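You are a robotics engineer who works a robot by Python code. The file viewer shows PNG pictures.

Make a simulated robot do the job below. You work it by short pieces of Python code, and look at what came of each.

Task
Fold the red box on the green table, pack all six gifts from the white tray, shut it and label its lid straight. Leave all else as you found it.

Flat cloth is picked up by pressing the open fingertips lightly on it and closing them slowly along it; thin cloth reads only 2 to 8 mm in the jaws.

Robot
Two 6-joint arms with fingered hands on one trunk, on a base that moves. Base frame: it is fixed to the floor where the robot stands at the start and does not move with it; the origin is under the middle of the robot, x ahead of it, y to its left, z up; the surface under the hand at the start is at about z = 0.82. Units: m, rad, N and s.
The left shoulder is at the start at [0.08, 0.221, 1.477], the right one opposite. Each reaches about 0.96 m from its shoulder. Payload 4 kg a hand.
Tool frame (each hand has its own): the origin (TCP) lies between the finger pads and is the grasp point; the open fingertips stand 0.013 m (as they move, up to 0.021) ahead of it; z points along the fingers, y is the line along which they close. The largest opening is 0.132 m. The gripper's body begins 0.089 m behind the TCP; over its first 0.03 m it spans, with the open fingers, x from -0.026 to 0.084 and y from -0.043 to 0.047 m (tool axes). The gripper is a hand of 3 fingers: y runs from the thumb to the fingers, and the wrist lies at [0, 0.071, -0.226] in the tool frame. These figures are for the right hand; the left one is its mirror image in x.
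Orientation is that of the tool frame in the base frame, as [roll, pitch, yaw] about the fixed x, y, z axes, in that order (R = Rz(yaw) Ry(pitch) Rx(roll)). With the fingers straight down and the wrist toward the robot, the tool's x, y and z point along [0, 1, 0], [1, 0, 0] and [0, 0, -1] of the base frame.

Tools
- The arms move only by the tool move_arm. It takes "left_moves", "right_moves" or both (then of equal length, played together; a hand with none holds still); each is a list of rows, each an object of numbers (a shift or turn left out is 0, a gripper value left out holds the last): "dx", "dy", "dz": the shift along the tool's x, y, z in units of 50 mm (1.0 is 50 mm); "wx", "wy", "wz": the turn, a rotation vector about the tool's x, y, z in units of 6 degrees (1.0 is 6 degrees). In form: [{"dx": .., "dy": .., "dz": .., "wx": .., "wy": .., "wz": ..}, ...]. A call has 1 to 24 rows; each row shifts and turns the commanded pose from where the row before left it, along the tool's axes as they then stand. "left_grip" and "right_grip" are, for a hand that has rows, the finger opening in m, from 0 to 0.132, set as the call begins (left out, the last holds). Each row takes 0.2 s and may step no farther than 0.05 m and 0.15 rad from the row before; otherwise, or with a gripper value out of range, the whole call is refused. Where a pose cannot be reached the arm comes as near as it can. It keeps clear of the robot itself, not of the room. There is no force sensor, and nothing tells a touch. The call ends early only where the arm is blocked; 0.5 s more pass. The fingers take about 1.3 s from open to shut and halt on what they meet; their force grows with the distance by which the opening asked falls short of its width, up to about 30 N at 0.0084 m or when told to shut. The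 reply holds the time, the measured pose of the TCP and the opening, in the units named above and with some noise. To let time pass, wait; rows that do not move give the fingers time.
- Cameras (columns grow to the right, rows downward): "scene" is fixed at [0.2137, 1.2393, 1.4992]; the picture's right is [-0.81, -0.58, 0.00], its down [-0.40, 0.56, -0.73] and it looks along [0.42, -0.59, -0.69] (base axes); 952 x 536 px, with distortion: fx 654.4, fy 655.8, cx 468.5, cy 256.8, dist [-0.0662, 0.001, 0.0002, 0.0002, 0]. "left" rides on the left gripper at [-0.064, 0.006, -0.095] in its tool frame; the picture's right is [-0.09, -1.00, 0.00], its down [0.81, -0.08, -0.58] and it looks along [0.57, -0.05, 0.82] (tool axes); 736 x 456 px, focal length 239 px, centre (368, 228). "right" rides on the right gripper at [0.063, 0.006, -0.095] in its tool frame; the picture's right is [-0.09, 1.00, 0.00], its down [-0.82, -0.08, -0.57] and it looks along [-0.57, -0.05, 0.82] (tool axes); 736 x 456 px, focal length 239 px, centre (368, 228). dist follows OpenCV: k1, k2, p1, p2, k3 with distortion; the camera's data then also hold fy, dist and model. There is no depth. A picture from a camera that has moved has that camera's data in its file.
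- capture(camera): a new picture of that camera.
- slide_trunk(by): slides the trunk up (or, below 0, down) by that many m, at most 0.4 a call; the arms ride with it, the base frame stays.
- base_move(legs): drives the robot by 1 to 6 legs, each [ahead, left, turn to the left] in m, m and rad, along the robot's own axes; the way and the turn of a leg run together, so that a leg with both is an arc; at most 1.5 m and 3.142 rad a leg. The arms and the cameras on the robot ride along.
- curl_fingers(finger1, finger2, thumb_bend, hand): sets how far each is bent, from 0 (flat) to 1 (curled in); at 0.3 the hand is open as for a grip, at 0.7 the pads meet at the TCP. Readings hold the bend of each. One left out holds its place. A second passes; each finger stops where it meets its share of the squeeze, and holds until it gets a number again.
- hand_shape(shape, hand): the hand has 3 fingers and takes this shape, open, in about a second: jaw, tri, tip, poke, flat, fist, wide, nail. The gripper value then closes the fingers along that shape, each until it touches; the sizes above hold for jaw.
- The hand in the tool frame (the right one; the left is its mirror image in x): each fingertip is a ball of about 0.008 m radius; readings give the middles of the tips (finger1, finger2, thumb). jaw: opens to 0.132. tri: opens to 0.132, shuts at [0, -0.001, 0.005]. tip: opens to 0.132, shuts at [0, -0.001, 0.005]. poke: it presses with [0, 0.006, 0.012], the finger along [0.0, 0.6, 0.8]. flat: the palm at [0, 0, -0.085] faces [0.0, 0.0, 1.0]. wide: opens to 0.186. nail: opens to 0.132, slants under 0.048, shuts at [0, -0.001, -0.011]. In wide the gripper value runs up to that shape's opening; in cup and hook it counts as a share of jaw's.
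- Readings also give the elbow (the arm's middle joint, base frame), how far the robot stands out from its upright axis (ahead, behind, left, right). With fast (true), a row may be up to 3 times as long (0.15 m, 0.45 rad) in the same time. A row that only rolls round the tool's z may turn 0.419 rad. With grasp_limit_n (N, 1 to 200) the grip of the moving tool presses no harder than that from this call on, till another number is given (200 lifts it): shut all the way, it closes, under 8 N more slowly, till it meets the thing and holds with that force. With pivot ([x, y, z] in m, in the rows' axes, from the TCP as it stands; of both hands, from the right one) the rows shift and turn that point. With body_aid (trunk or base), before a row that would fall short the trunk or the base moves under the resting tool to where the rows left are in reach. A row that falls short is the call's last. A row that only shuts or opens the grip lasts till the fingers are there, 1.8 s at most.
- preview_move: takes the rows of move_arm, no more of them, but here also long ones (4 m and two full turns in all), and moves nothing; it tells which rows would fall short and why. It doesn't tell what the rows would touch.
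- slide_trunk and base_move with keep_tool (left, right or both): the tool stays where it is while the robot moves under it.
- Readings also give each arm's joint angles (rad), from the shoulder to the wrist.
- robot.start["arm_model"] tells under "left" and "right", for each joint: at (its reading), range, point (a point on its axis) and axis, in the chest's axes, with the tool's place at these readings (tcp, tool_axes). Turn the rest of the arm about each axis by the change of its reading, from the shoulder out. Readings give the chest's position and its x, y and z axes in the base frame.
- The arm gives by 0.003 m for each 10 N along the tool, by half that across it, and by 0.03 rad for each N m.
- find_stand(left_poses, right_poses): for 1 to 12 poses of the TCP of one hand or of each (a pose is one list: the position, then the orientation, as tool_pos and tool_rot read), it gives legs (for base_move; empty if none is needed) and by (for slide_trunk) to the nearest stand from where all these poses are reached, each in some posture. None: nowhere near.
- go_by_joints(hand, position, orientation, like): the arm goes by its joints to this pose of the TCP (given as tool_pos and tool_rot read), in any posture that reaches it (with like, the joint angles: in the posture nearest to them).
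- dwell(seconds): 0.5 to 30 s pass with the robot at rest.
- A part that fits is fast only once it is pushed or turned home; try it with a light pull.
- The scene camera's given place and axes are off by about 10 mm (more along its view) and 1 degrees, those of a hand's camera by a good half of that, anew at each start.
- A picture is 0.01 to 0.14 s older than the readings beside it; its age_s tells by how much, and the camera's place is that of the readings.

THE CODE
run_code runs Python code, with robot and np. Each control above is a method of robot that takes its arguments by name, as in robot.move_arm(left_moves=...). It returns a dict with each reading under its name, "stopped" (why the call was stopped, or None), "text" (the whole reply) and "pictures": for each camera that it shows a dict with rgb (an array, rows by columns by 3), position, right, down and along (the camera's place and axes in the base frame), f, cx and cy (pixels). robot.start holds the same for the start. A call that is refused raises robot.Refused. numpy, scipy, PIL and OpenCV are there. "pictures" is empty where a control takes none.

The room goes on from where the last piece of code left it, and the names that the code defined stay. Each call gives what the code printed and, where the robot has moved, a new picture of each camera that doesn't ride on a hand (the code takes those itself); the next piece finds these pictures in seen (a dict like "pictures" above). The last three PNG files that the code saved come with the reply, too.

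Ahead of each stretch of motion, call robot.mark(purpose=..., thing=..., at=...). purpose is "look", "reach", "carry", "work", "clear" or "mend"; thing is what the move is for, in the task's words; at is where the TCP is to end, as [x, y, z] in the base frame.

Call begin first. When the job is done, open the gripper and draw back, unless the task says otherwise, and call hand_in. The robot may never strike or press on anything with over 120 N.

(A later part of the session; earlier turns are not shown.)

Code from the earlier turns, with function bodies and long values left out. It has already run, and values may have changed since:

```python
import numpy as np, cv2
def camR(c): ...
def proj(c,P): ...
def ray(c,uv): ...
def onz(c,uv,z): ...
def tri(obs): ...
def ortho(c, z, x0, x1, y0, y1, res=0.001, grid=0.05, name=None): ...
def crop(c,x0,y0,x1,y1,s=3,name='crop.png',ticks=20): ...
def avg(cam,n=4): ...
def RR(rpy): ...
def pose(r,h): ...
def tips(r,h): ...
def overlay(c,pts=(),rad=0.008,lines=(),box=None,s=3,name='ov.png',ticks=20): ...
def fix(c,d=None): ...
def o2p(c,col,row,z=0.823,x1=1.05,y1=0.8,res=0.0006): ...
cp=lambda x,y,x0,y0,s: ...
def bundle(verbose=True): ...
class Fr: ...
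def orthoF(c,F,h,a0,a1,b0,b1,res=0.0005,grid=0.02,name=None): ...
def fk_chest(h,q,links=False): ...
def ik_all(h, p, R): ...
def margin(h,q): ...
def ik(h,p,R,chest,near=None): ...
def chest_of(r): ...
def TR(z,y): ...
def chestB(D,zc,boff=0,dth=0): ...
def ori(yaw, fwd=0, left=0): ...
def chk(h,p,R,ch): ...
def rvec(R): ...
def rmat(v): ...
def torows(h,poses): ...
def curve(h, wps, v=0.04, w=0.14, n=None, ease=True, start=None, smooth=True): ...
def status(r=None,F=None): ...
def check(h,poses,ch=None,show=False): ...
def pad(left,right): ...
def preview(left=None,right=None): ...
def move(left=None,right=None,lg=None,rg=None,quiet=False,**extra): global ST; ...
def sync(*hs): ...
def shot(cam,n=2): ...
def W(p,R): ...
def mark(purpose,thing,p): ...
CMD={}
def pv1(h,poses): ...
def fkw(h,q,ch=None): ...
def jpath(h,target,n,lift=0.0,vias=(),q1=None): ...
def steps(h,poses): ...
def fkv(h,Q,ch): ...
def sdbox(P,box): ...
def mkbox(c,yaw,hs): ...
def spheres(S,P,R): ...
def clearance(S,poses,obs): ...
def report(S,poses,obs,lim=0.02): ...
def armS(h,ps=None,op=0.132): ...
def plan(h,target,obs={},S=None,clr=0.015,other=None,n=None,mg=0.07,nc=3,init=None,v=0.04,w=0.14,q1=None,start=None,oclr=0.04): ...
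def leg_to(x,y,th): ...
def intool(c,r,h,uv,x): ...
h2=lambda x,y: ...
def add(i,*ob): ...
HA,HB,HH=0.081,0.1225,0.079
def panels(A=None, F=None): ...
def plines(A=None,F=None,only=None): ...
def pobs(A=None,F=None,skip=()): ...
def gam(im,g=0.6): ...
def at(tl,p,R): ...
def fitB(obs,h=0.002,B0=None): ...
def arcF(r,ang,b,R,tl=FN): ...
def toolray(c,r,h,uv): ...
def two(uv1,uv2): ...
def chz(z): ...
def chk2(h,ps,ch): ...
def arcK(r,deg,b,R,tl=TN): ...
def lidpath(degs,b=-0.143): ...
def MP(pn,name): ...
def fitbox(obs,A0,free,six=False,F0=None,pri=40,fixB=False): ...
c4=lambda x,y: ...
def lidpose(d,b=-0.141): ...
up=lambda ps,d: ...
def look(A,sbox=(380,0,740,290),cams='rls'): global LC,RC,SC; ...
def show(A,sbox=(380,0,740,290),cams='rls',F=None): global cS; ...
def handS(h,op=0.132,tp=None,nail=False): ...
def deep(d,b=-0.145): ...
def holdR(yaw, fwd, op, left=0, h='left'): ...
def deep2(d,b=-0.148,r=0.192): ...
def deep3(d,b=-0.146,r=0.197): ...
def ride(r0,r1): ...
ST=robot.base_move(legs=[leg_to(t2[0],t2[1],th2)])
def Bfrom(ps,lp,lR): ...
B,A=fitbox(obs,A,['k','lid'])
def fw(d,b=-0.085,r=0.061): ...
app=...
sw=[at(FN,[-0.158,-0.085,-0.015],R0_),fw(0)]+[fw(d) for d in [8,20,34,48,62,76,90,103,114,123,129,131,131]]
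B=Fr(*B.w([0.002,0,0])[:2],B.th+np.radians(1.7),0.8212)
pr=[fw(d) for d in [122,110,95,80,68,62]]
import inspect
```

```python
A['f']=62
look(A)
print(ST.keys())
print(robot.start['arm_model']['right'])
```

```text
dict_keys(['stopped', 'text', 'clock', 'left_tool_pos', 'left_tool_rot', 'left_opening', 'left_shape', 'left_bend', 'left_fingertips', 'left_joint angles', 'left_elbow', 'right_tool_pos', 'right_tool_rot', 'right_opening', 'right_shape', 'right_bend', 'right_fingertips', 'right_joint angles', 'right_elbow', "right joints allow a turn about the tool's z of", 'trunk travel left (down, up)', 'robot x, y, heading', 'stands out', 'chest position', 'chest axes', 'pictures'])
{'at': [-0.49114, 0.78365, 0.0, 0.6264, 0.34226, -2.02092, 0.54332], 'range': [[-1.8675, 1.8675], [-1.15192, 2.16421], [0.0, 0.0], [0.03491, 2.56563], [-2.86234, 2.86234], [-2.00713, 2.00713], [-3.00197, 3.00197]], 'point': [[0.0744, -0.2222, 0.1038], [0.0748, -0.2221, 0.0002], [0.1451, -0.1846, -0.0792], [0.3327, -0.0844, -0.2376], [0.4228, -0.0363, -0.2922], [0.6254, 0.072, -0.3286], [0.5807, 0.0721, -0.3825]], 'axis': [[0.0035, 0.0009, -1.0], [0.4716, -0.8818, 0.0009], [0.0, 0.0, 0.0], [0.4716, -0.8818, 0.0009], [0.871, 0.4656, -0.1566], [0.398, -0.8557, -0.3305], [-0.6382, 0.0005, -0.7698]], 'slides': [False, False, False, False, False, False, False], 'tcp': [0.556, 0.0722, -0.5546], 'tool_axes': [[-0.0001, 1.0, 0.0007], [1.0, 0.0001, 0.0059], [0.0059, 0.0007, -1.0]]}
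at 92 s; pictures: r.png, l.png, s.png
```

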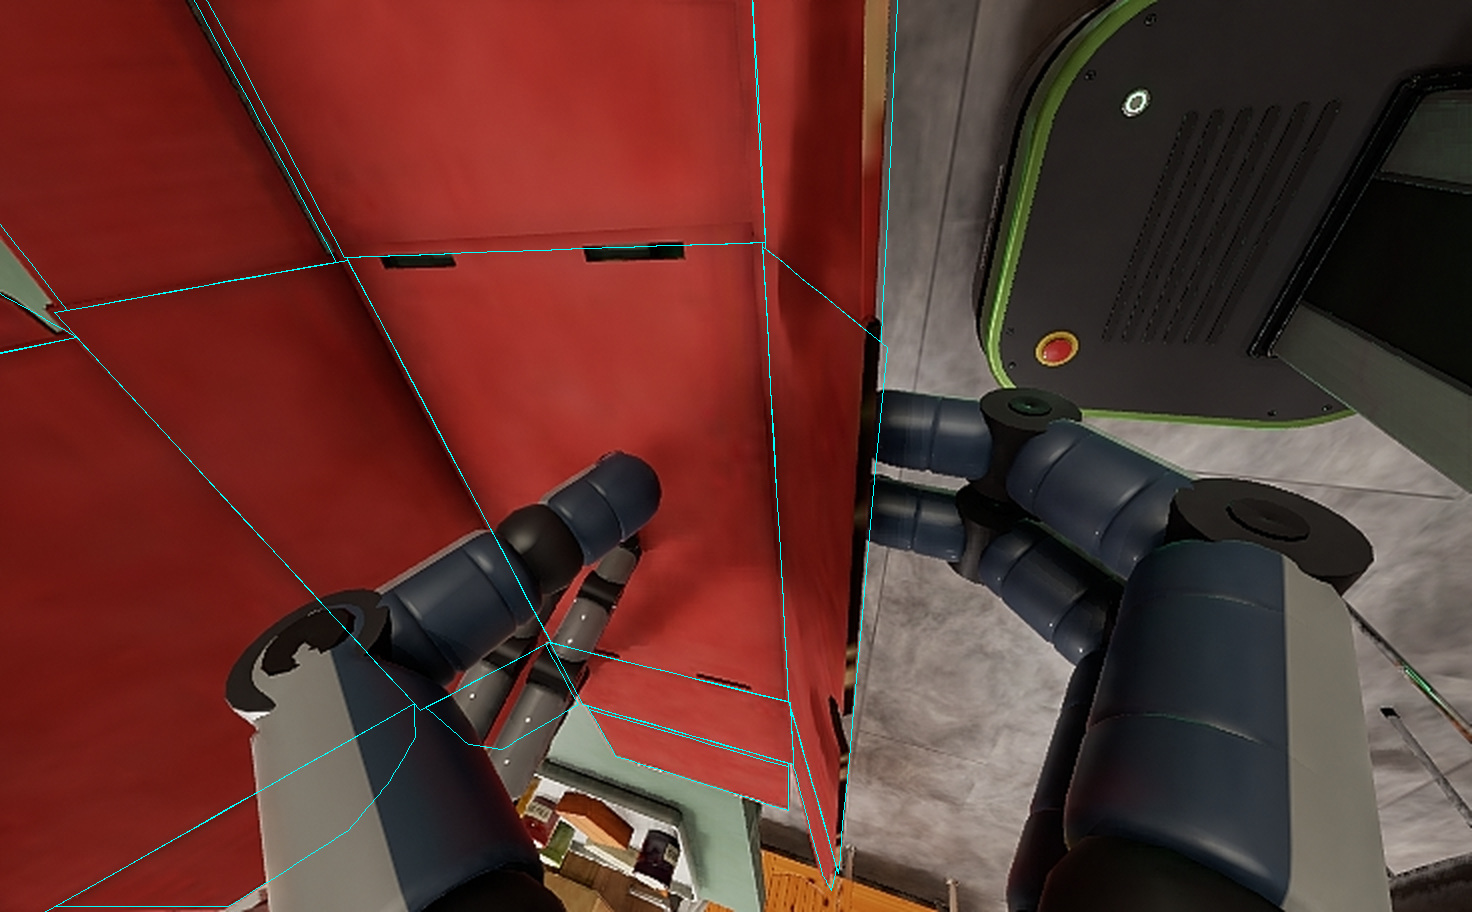

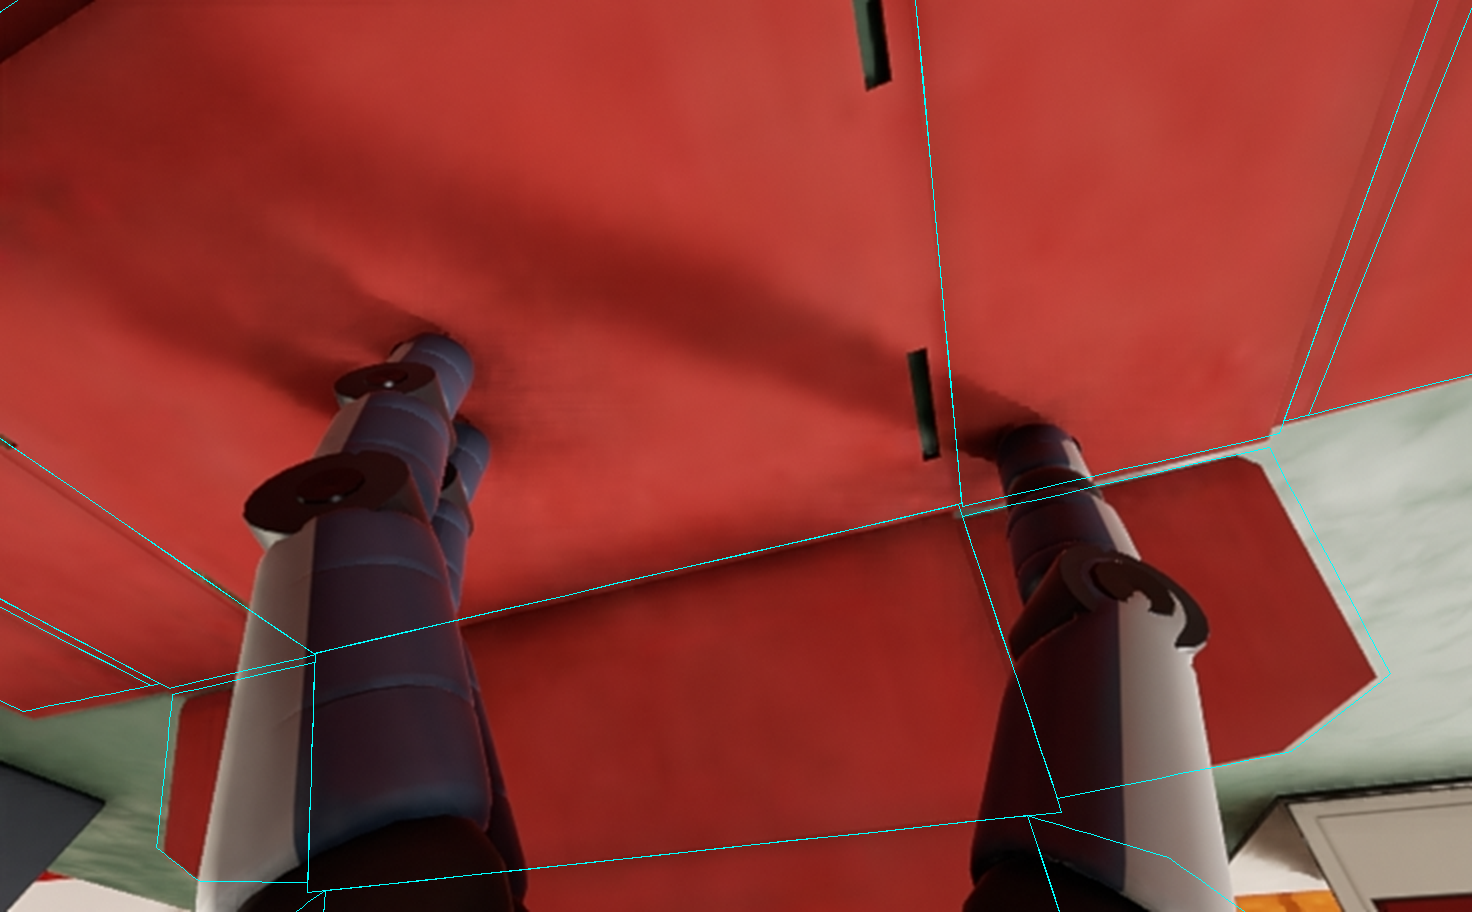

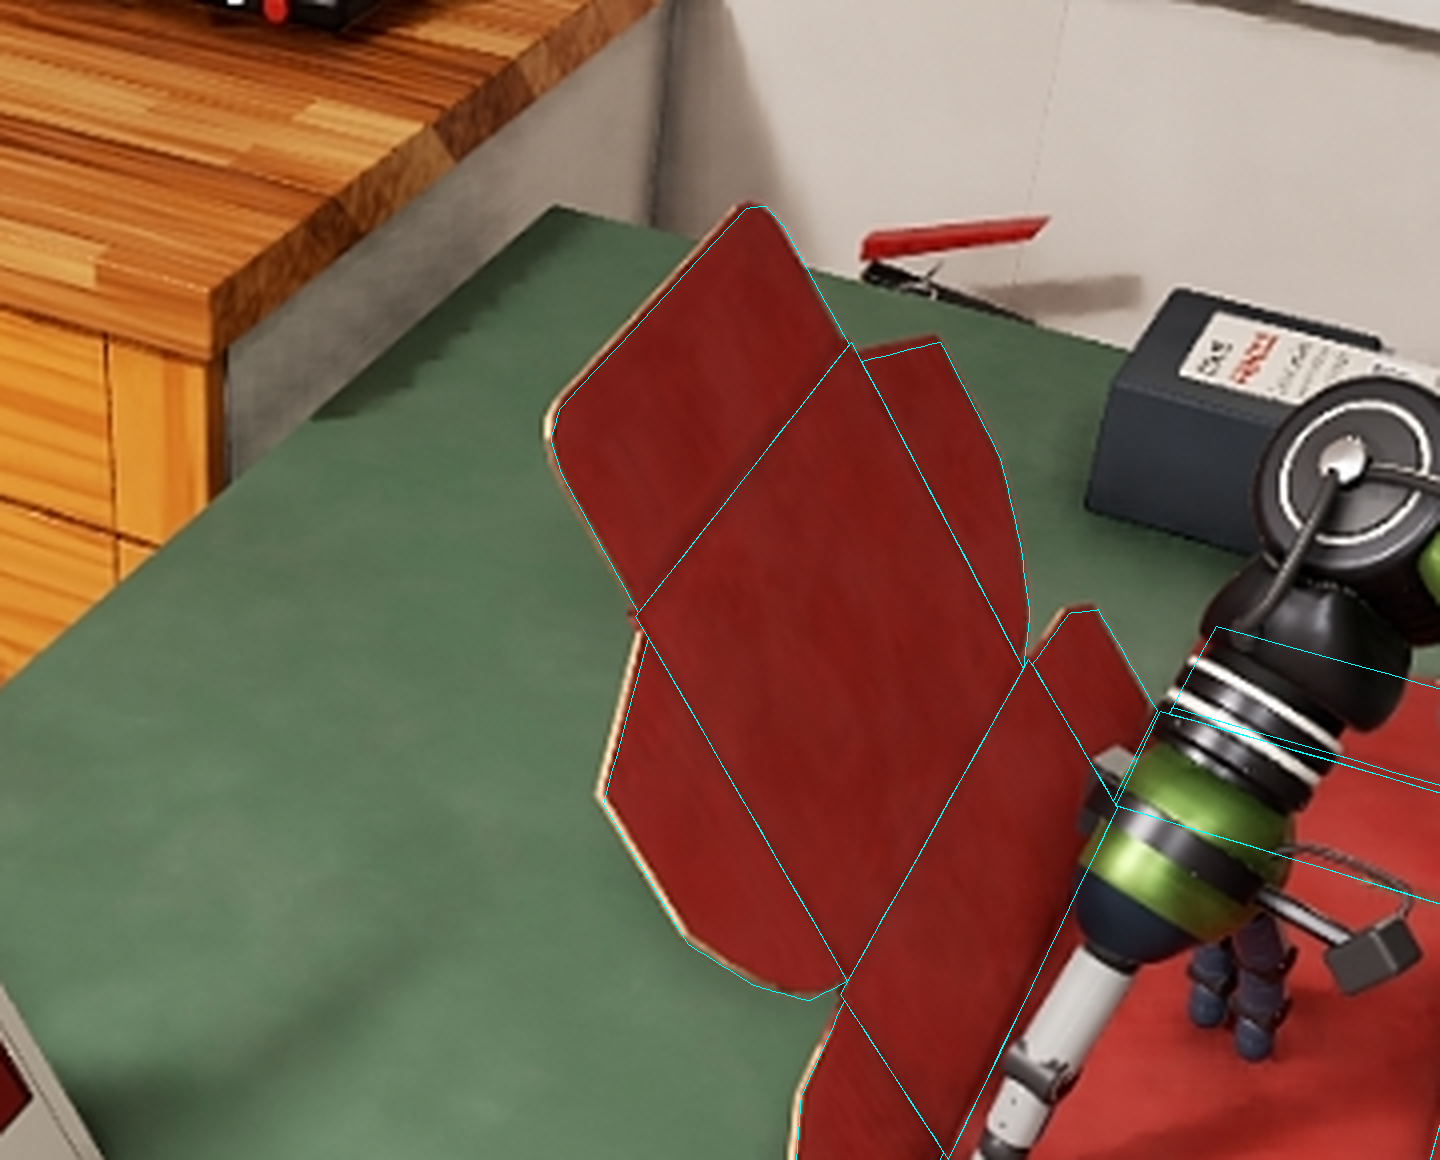

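```python
from PIL import Image
Image.fromarray(SC['rgb'].astype(np.uint8)).resize((1904,1072),Image.LANCZOS).save('s.png')
P=panels({k:0 for k in A})
for k,v in P.items():
    try:
        print(k,np.round(np.array([B.l(p) for p in v]),4).tolist())
    except Exception as e: print(k,type(v),v)
import dis
print(HA,HB,HH)
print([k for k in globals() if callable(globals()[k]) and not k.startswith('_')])
```

```text
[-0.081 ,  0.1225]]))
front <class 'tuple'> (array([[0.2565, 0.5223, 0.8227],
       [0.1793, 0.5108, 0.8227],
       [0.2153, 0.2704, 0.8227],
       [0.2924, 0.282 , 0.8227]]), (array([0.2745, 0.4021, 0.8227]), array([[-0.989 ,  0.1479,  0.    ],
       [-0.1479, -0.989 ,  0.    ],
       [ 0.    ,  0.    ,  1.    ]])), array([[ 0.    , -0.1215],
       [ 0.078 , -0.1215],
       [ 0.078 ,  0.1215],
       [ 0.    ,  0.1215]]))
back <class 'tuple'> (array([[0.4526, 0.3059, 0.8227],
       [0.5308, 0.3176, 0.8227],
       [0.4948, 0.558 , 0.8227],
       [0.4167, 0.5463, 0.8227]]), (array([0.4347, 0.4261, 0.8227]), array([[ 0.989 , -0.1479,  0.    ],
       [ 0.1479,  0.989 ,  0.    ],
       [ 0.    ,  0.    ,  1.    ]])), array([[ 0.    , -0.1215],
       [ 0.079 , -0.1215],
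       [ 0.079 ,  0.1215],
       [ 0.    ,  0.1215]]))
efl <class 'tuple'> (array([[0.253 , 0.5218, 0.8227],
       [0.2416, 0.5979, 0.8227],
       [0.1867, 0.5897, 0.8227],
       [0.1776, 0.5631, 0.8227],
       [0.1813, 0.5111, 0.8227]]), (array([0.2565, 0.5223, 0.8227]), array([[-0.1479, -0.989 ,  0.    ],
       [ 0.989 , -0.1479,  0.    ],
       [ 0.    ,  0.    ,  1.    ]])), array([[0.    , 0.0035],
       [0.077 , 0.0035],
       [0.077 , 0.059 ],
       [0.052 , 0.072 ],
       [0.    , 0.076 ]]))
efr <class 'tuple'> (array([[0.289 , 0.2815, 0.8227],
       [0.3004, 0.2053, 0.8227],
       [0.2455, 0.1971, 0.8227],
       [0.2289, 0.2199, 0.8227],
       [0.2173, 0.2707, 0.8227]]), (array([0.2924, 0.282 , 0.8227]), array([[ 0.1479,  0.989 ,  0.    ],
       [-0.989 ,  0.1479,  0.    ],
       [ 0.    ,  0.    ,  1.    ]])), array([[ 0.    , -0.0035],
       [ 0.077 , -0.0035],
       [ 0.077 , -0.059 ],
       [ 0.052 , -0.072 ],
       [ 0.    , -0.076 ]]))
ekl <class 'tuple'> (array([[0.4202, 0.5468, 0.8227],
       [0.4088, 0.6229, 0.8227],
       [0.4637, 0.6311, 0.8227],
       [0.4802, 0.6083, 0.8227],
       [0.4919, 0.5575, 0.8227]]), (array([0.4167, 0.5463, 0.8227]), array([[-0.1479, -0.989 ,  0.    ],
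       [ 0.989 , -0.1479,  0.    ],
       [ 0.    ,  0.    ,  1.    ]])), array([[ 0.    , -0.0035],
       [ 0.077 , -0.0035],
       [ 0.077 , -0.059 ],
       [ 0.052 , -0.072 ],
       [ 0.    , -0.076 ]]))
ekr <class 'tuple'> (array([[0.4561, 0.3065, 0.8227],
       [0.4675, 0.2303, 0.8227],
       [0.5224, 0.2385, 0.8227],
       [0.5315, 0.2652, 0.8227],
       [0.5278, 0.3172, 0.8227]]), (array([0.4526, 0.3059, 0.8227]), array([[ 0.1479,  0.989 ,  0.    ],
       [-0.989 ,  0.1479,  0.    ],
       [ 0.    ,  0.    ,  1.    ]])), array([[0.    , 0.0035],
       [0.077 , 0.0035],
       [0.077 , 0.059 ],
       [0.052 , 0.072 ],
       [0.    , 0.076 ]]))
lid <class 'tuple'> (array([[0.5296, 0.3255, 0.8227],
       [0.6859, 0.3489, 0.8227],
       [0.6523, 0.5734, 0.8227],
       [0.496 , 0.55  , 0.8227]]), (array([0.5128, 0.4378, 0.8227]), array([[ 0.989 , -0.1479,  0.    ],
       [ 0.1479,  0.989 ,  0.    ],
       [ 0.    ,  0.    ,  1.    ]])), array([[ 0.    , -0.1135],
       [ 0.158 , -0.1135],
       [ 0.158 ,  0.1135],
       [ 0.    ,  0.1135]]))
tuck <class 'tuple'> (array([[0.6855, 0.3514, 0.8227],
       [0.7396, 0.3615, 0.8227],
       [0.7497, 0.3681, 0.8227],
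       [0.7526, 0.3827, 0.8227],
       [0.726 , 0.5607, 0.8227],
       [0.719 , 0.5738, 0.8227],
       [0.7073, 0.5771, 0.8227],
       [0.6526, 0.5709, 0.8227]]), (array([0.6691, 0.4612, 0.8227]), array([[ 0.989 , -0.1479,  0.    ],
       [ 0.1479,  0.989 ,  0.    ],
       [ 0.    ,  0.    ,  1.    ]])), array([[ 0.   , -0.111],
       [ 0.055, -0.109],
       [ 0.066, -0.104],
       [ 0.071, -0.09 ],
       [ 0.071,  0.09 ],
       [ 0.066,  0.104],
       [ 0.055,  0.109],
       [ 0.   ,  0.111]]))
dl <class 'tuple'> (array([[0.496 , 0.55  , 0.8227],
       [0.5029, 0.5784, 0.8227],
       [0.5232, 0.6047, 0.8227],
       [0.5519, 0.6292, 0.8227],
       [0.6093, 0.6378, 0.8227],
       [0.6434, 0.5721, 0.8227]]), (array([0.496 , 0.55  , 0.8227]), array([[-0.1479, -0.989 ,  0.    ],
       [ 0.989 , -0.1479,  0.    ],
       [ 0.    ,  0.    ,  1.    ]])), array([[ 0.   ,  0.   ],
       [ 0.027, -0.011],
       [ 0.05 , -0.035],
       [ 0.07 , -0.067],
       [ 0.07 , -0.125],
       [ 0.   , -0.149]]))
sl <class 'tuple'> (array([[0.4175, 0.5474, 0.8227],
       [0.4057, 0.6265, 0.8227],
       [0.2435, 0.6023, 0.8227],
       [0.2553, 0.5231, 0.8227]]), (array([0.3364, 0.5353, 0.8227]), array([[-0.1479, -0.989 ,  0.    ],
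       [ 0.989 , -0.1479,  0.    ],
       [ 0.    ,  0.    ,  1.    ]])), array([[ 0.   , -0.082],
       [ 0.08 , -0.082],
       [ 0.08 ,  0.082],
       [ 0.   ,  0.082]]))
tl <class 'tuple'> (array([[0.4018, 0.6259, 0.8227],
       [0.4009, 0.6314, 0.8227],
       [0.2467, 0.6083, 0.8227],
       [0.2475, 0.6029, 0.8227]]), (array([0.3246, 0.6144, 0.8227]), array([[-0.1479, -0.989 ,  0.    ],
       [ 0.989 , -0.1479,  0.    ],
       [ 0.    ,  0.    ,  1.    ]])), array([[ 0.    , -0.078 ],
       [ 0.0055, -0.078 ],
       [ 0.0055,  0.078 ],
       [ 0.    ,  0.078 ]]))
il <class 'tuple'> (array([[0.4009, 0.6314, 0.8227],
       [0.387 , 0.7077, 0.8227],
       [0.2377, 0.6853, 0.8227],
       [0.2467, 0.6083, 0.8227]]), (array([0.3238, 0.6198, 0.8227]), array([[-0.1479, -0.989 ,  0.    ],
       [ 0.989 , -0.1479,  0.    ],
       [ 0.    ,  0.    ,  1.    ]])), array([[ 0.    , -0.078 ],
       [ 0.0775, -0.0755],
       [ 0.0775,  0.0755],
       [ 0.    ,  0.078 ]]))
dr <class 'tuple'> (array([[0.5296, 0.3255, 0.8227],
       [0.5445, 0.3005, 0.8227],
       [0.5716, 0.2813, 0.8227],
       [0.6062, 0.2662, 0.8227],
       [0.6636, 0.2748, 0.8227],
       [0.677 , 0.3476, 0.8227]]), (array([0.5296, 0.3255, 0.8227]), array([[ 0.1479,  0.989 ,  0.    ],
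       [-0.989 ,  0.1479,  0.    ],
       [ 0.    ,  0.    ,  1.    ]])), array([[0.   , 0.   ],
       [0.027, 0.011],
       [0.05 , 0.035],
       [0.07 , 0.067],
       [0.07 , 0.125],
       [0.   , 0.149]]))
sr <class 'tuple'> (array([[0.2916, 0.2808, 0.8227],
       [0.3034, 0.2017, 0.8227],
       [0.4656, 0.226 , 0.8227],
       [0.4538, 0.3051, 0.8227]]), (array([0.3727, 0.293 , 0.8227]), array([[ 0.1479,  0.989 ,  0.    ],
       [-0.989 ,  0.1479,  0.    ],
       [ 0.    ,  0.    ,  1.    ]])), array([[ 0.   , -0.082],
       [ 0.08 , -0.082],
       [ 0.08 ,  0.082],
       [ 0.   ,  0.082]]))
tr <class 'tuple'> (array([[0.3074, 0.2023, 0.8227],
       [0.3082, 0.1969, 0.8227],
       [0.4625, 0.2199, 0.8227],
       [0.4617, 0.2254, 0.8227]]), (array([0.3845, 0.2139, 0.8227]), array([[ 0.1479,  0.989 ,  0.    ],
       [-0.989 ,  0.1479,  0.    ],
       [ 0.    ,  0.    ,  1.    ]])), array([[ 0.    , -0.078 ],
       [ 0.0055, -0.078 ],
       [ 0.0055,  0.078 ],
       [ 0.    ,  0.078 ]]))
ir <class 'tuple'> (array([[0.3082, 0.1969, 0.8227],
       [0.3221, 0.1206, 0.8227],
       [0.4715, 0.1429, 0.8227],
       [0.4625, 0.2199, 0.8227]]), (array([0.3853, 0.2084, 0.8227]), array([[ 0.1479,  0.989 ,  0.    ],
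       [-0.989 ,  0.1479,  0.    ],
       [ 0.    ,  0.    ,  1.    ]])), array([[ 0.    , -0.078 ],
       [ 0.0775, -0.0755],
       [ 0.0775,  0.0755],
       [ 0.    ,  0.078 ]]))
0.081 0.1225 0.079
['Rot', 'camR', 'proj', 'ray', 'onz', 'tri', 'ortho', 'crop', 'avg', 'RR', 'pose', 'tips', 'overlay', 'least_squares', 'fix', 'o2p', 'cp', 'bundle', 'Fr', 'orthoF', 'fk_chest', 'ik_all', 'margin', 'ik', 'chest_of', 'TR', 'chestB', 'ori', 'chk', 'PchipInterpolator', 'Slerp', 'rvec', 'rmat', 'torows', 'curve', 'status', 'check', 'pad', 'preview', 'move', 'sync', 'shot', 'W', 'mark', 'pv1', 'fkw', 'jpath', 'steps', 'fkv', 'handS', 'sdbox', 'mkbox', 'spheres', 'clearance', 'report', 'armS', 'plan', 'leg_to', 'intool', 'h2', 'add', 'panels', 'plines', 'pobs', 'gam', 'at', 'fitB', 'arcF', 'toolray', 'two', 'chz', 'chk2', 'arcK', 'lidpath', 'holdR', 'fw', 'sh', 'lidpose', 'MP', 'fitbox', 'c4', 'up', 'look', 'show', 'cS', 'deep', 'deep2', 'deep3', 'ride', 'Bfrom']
at 92 s; pictures: s.png
```

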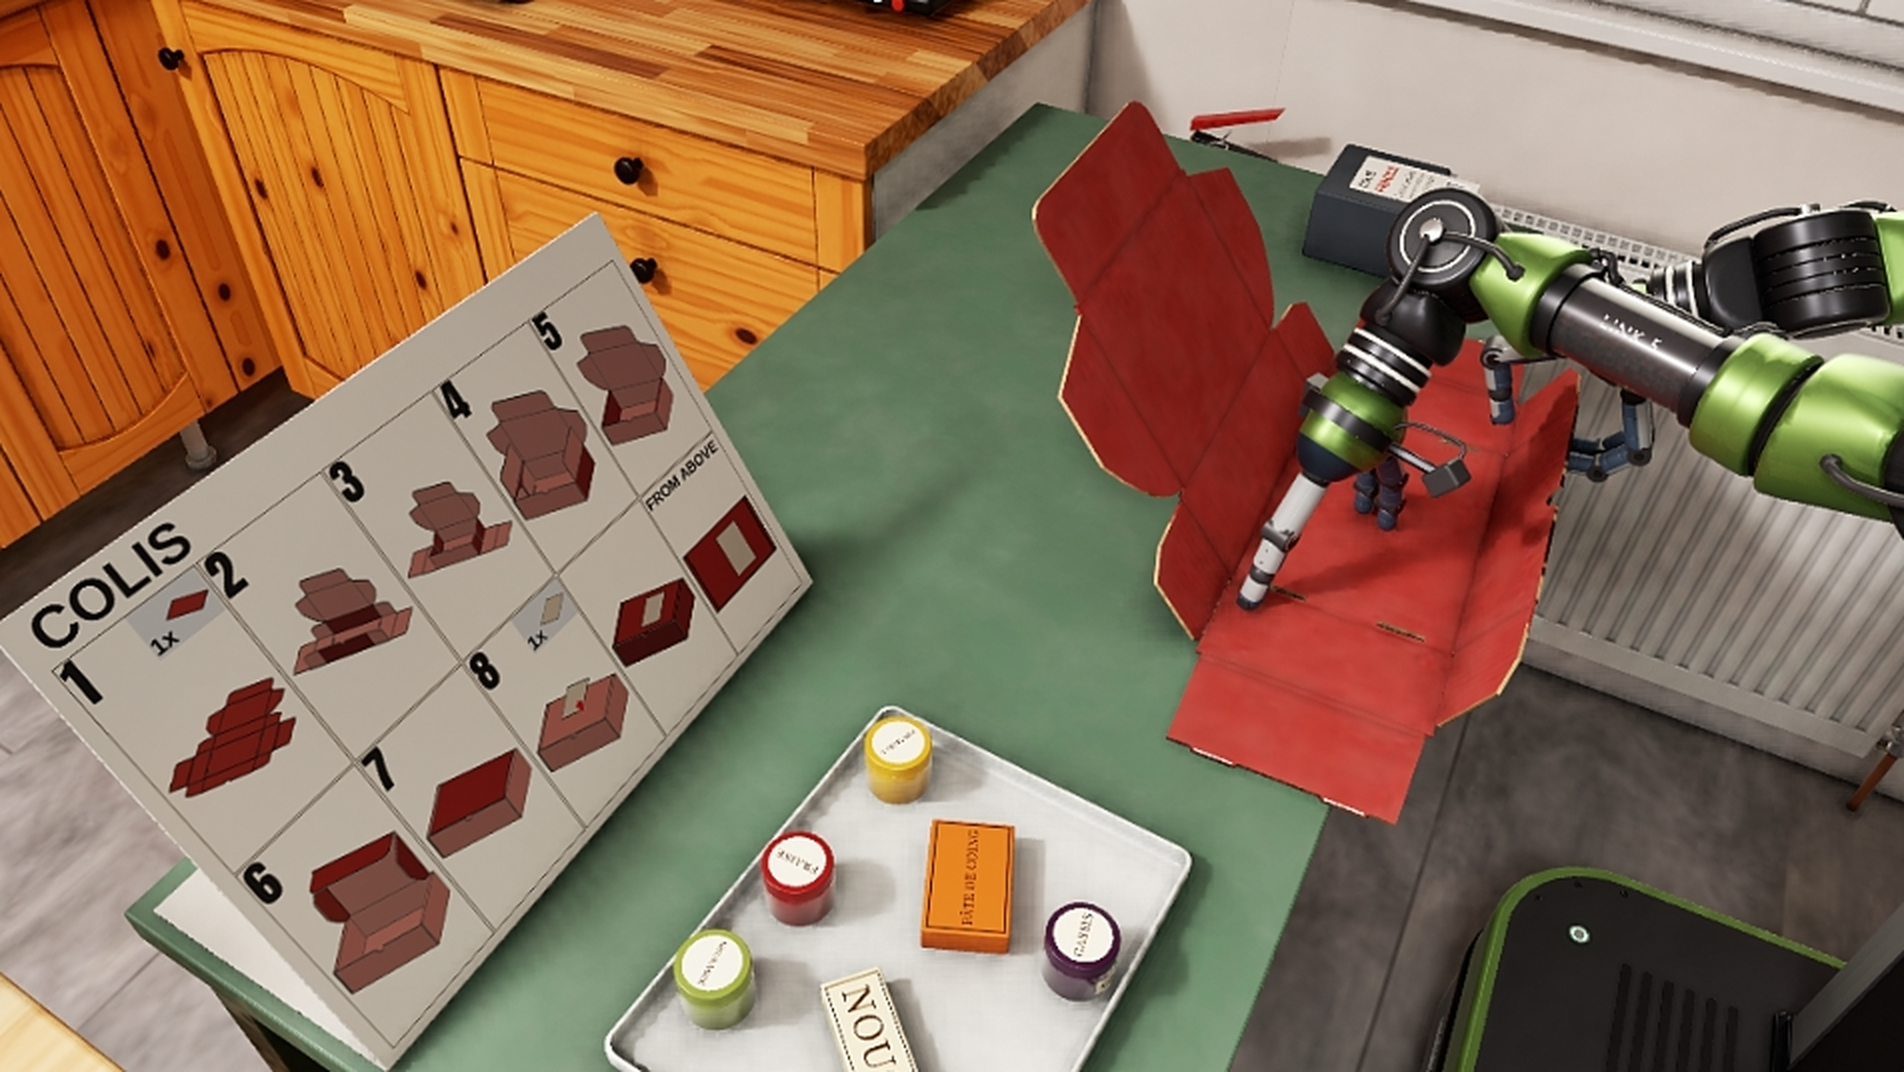

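```python
mark('clear','front wall of the red box',CMD['right'][0])
r=robot.hand_shape(shape='wide',hand='right')
print(r['text'][:1500])
ST=r
status()
look(A,sbox=(560,80,920,420))
```

```text
clock: 93.2
left_tool_pos: [0.3768, 0.4921, 0.8342]
left_tool_rot: [3.139, -0.01, -0.268]
left_opening: 0.1314
left_shape: jaw
left_bend: [0.3, 0.3, 0.3]
left_fingertips: [[-0.012, 0.074, 0.0044], [0.0117, 0.0742, 0.0049], [-0.0003, -0.0749, 0.0044]]
left_joint angles: [-0.489, 0.218, 0.0, 1.292, -0.693, -1.569, -1.461]
left_elbow: [0.0377, 0.5425, 1.1195]
right_tool_pos: [0.2789, 0.3181, 0.8685]
right_tool_rot: [-2.85, 0.005, -1.423]
right_opening: 0.1837
right_shape: wide
right_bend: [0.05, 0.05, 0.19]
right_fingertips: [[0.0125, 0.099, -0.0108], [-0.012, 0.0988, -0.0113], [0.0012, -0.1012, -0.0132]]
right_joint angles: [-0.623, -0.419, 0.0, 1.944, -0.747, -0.78, -2.19]
right_elbow: [-0.1038, 0.0611, 1.1195]
trunk travel left (down, up): [-0.729, 0.111]
robot x, y, heading: [-0.1242, 0.3547, 0.135]
stands out: [0.557, 0.29, 0.317, 0.363]
chest position: [-0.1213, 0.3528, 1.4767]
chest axes: [[0.9908, 0.1356, -0.0007], [-0.1356, 0.9908, 0.0005], [0.0007, -0.0004, 1.0]]
left tcp [0.0335 0.0738 0.013 ] err [ 1.1 -0.8  6.8] [-0.  -0.6  0.3] open 0.1314 jaw q [-0.49  0.22  1.29 -0.69 -1.57 -1.46]
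   tips [[-0.0074, 0.011, 0.0087], [0.0142, 0.0012, 0.0084], [0.0636, 0.1424, 0.0084]]
right tcp [-0.089  -0.0838  0.0473] err [-1.4  1.2 -1. ] [ 0.3  0.  -0. ] open 0.1837 wide q [-0.62 -0.42  1.94 -0.75 -0.78 -2.19]
   tips [[-0.187, -0.0961, 0.0291], [-0.1869, -0.0716, 0.0298], [0.0041, -0.0852, 0.089]]
t 93.2 stopped None chest z 1.4767
at 93 s; pictures: scene, r.png, l.png, s.png
```

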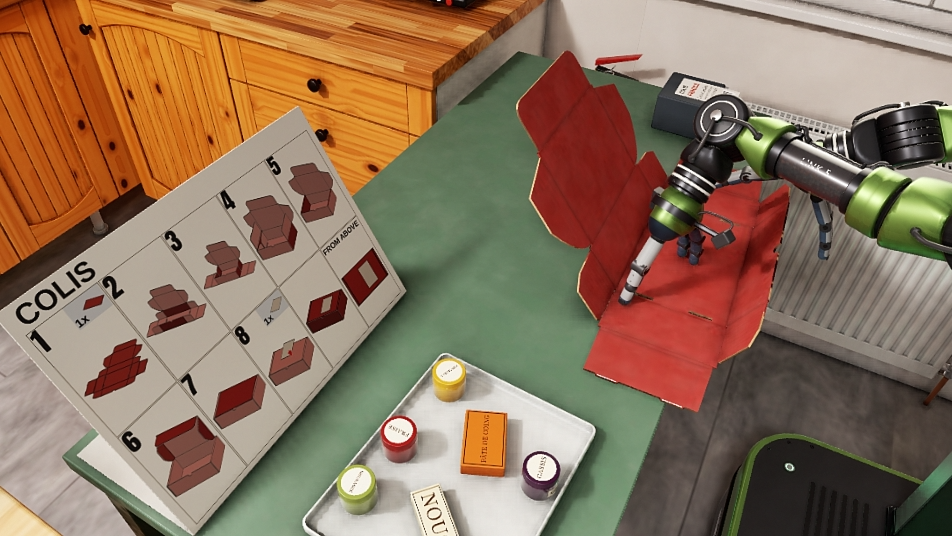

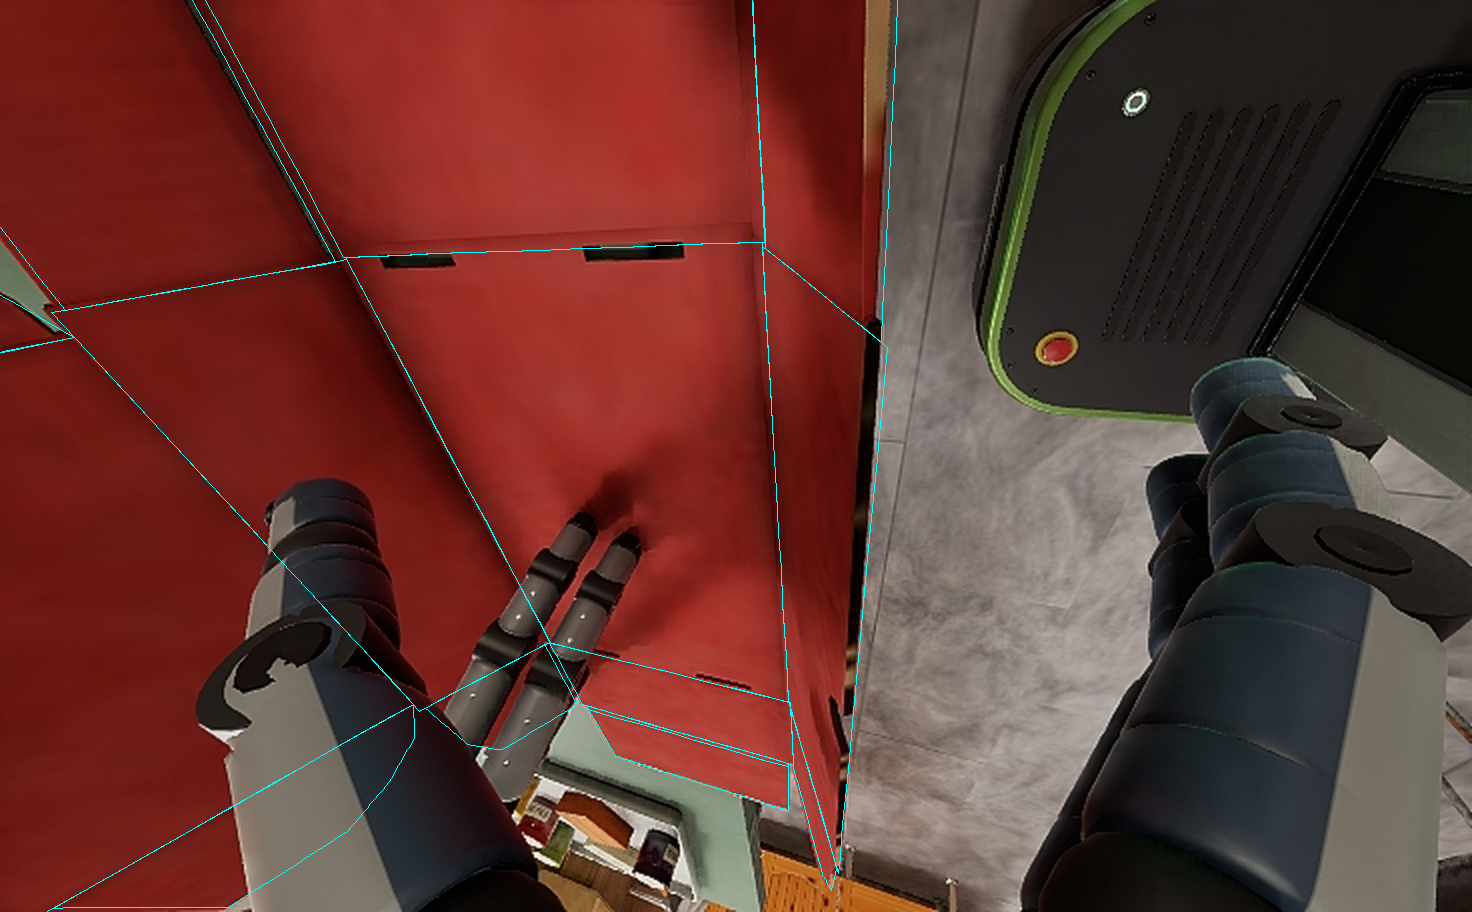

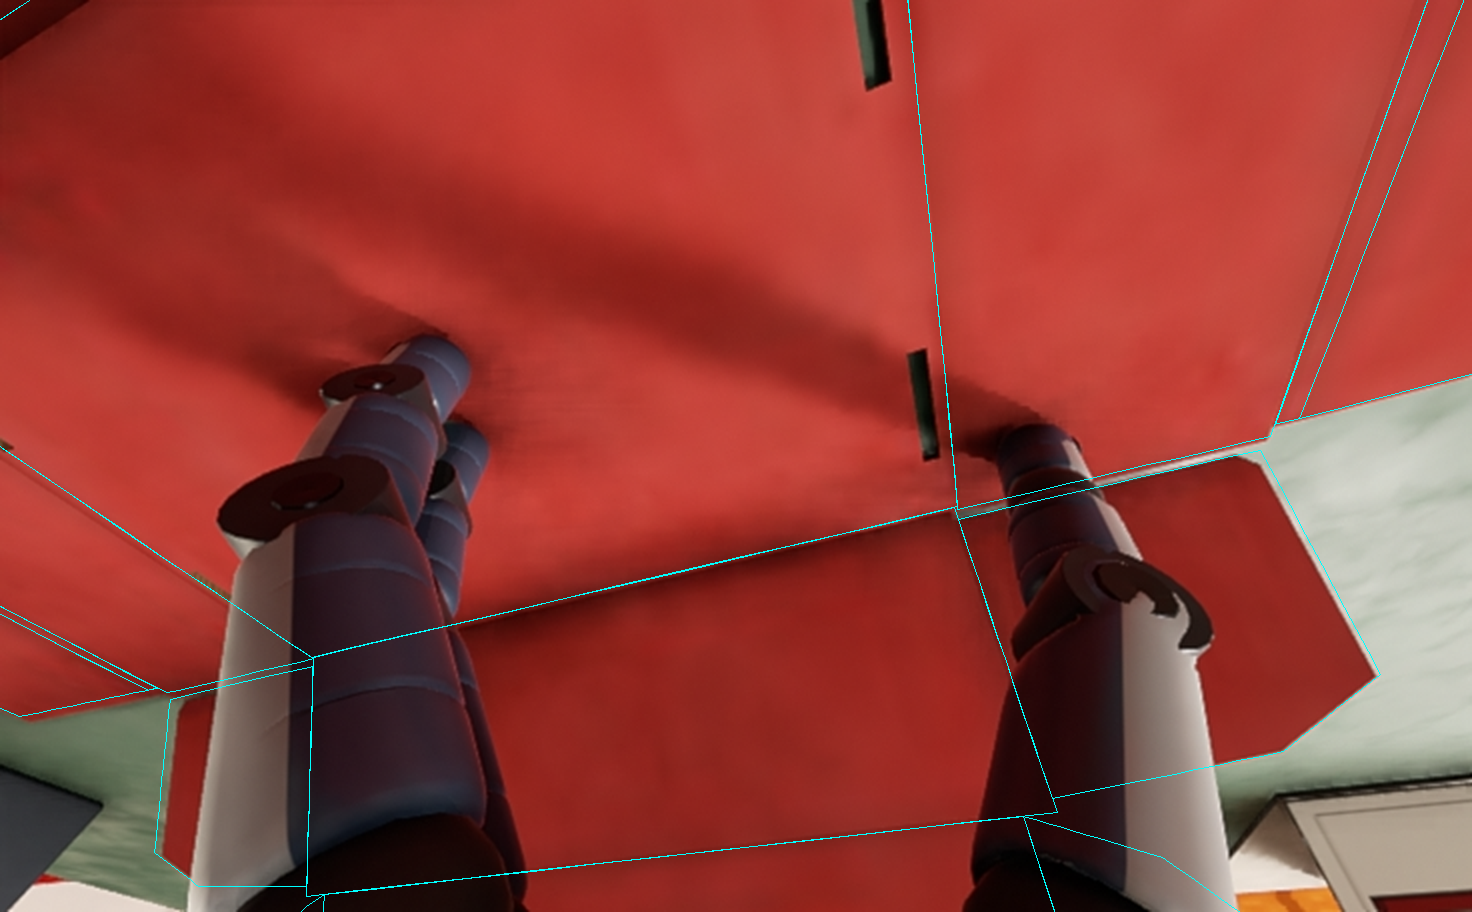

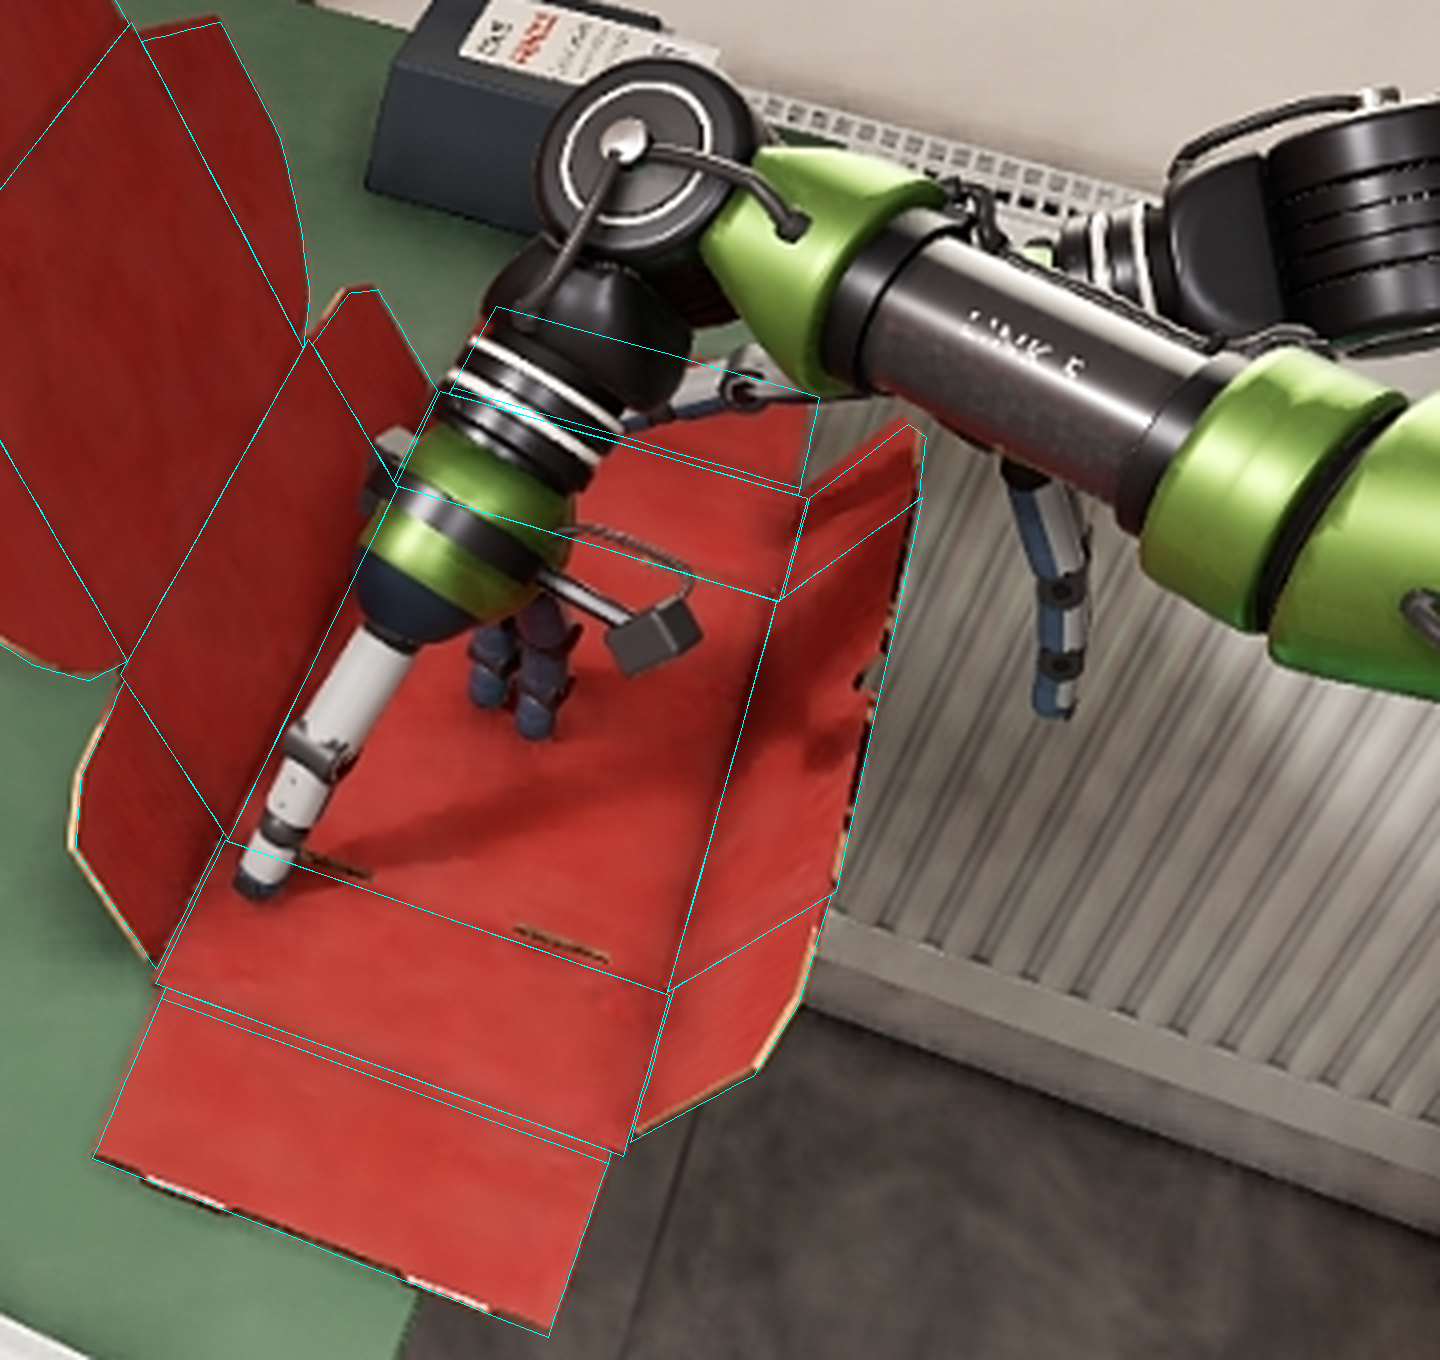

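```python
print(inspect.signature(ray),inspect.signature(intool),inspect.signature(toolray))
pR=pose(ST,'right')
def onx(c,uv,x,ps):
    o=ps[1].T@(c['position']-ps[0]); d=ps[1].T@ray(c,uv); t=(x-o[0])/d[0]; return o+t*d
for nm,uv,xs in [('f1 mid',(1362,551),(0.021,0.024)),('f1 dist',(1312,416),(0.020,0.023)),('f1 tip',(1245,405),(0.0125,)),('th mid',(283,655),(0.010,0.013)),('th tip',(320,525),(0.001,))]:
    print(nm,[np.round(onx(RC,np.array(uv)/2,x,pR),4) for x in xs])
pL=pose(ST,'left')
for nm,uv,xs in [('f1 mid',(305,491),(-0.021,-0.024)),('f1 dist',(374,382),(-0.020,-0.023)),('f1 tip',(430,372),(-0.012,)),('th mid',(1150,598),(-0.010,-0.013)),('th tip',(1040,460),(0,))]:
    print(nm,[np.round(onx(LC,np.array(uv)/2,x,pL),4) for x in xs])
print(np.round(handS('right',tp=[[.0125,.099,-.011],[-.012,.099,-.011],[0.001,-.101,-.013]]),4)[[0,4,7,10,22,26,29,32]])
print(np.round(handS('left'),4)[[0,4,7,10,22,26,29,32]])
```

```text
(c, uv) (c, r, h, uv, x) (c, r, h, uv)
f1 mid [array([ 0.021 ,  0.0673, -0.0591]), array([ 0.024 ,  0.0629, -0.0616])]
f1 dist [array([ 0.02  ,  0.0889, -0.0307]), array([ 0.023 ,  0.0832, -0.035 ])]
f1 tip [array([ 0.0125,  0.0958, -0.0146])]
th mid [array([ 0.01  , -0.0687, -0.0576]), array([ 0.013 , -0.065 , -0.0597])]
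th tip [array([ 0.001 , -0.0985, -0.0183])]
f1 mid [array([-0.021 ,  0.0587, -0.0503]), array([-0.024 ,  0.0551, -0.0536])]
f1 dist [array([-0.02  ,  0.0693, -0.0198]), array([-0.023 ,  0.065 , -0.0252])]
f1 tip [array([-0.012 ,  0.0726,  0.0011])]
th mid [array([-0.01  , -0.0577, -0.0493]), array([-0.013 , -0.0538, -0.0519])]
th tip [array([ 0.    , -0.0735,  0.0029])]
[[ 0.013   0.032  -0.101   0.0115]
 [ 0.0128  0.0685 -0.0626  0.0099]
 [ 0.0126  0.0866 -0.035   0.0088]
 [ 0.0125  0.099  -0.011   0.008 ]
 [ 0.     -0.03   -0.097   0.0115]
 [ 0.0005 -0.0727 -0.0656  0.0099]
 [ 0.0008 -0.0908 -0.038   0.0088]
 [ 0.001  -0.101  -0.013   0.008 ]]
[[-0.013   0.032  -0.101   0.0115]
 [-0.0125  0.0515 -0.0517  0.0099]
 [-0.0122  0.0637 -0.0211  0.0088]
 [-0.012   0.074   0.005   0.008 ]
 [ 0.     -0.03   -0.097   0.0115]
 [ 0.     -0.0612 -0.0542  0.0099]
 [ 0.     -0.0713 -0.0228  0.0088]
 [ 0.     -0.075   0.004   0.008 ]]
at 93 s; pictures: none, as the robot has not moved
```

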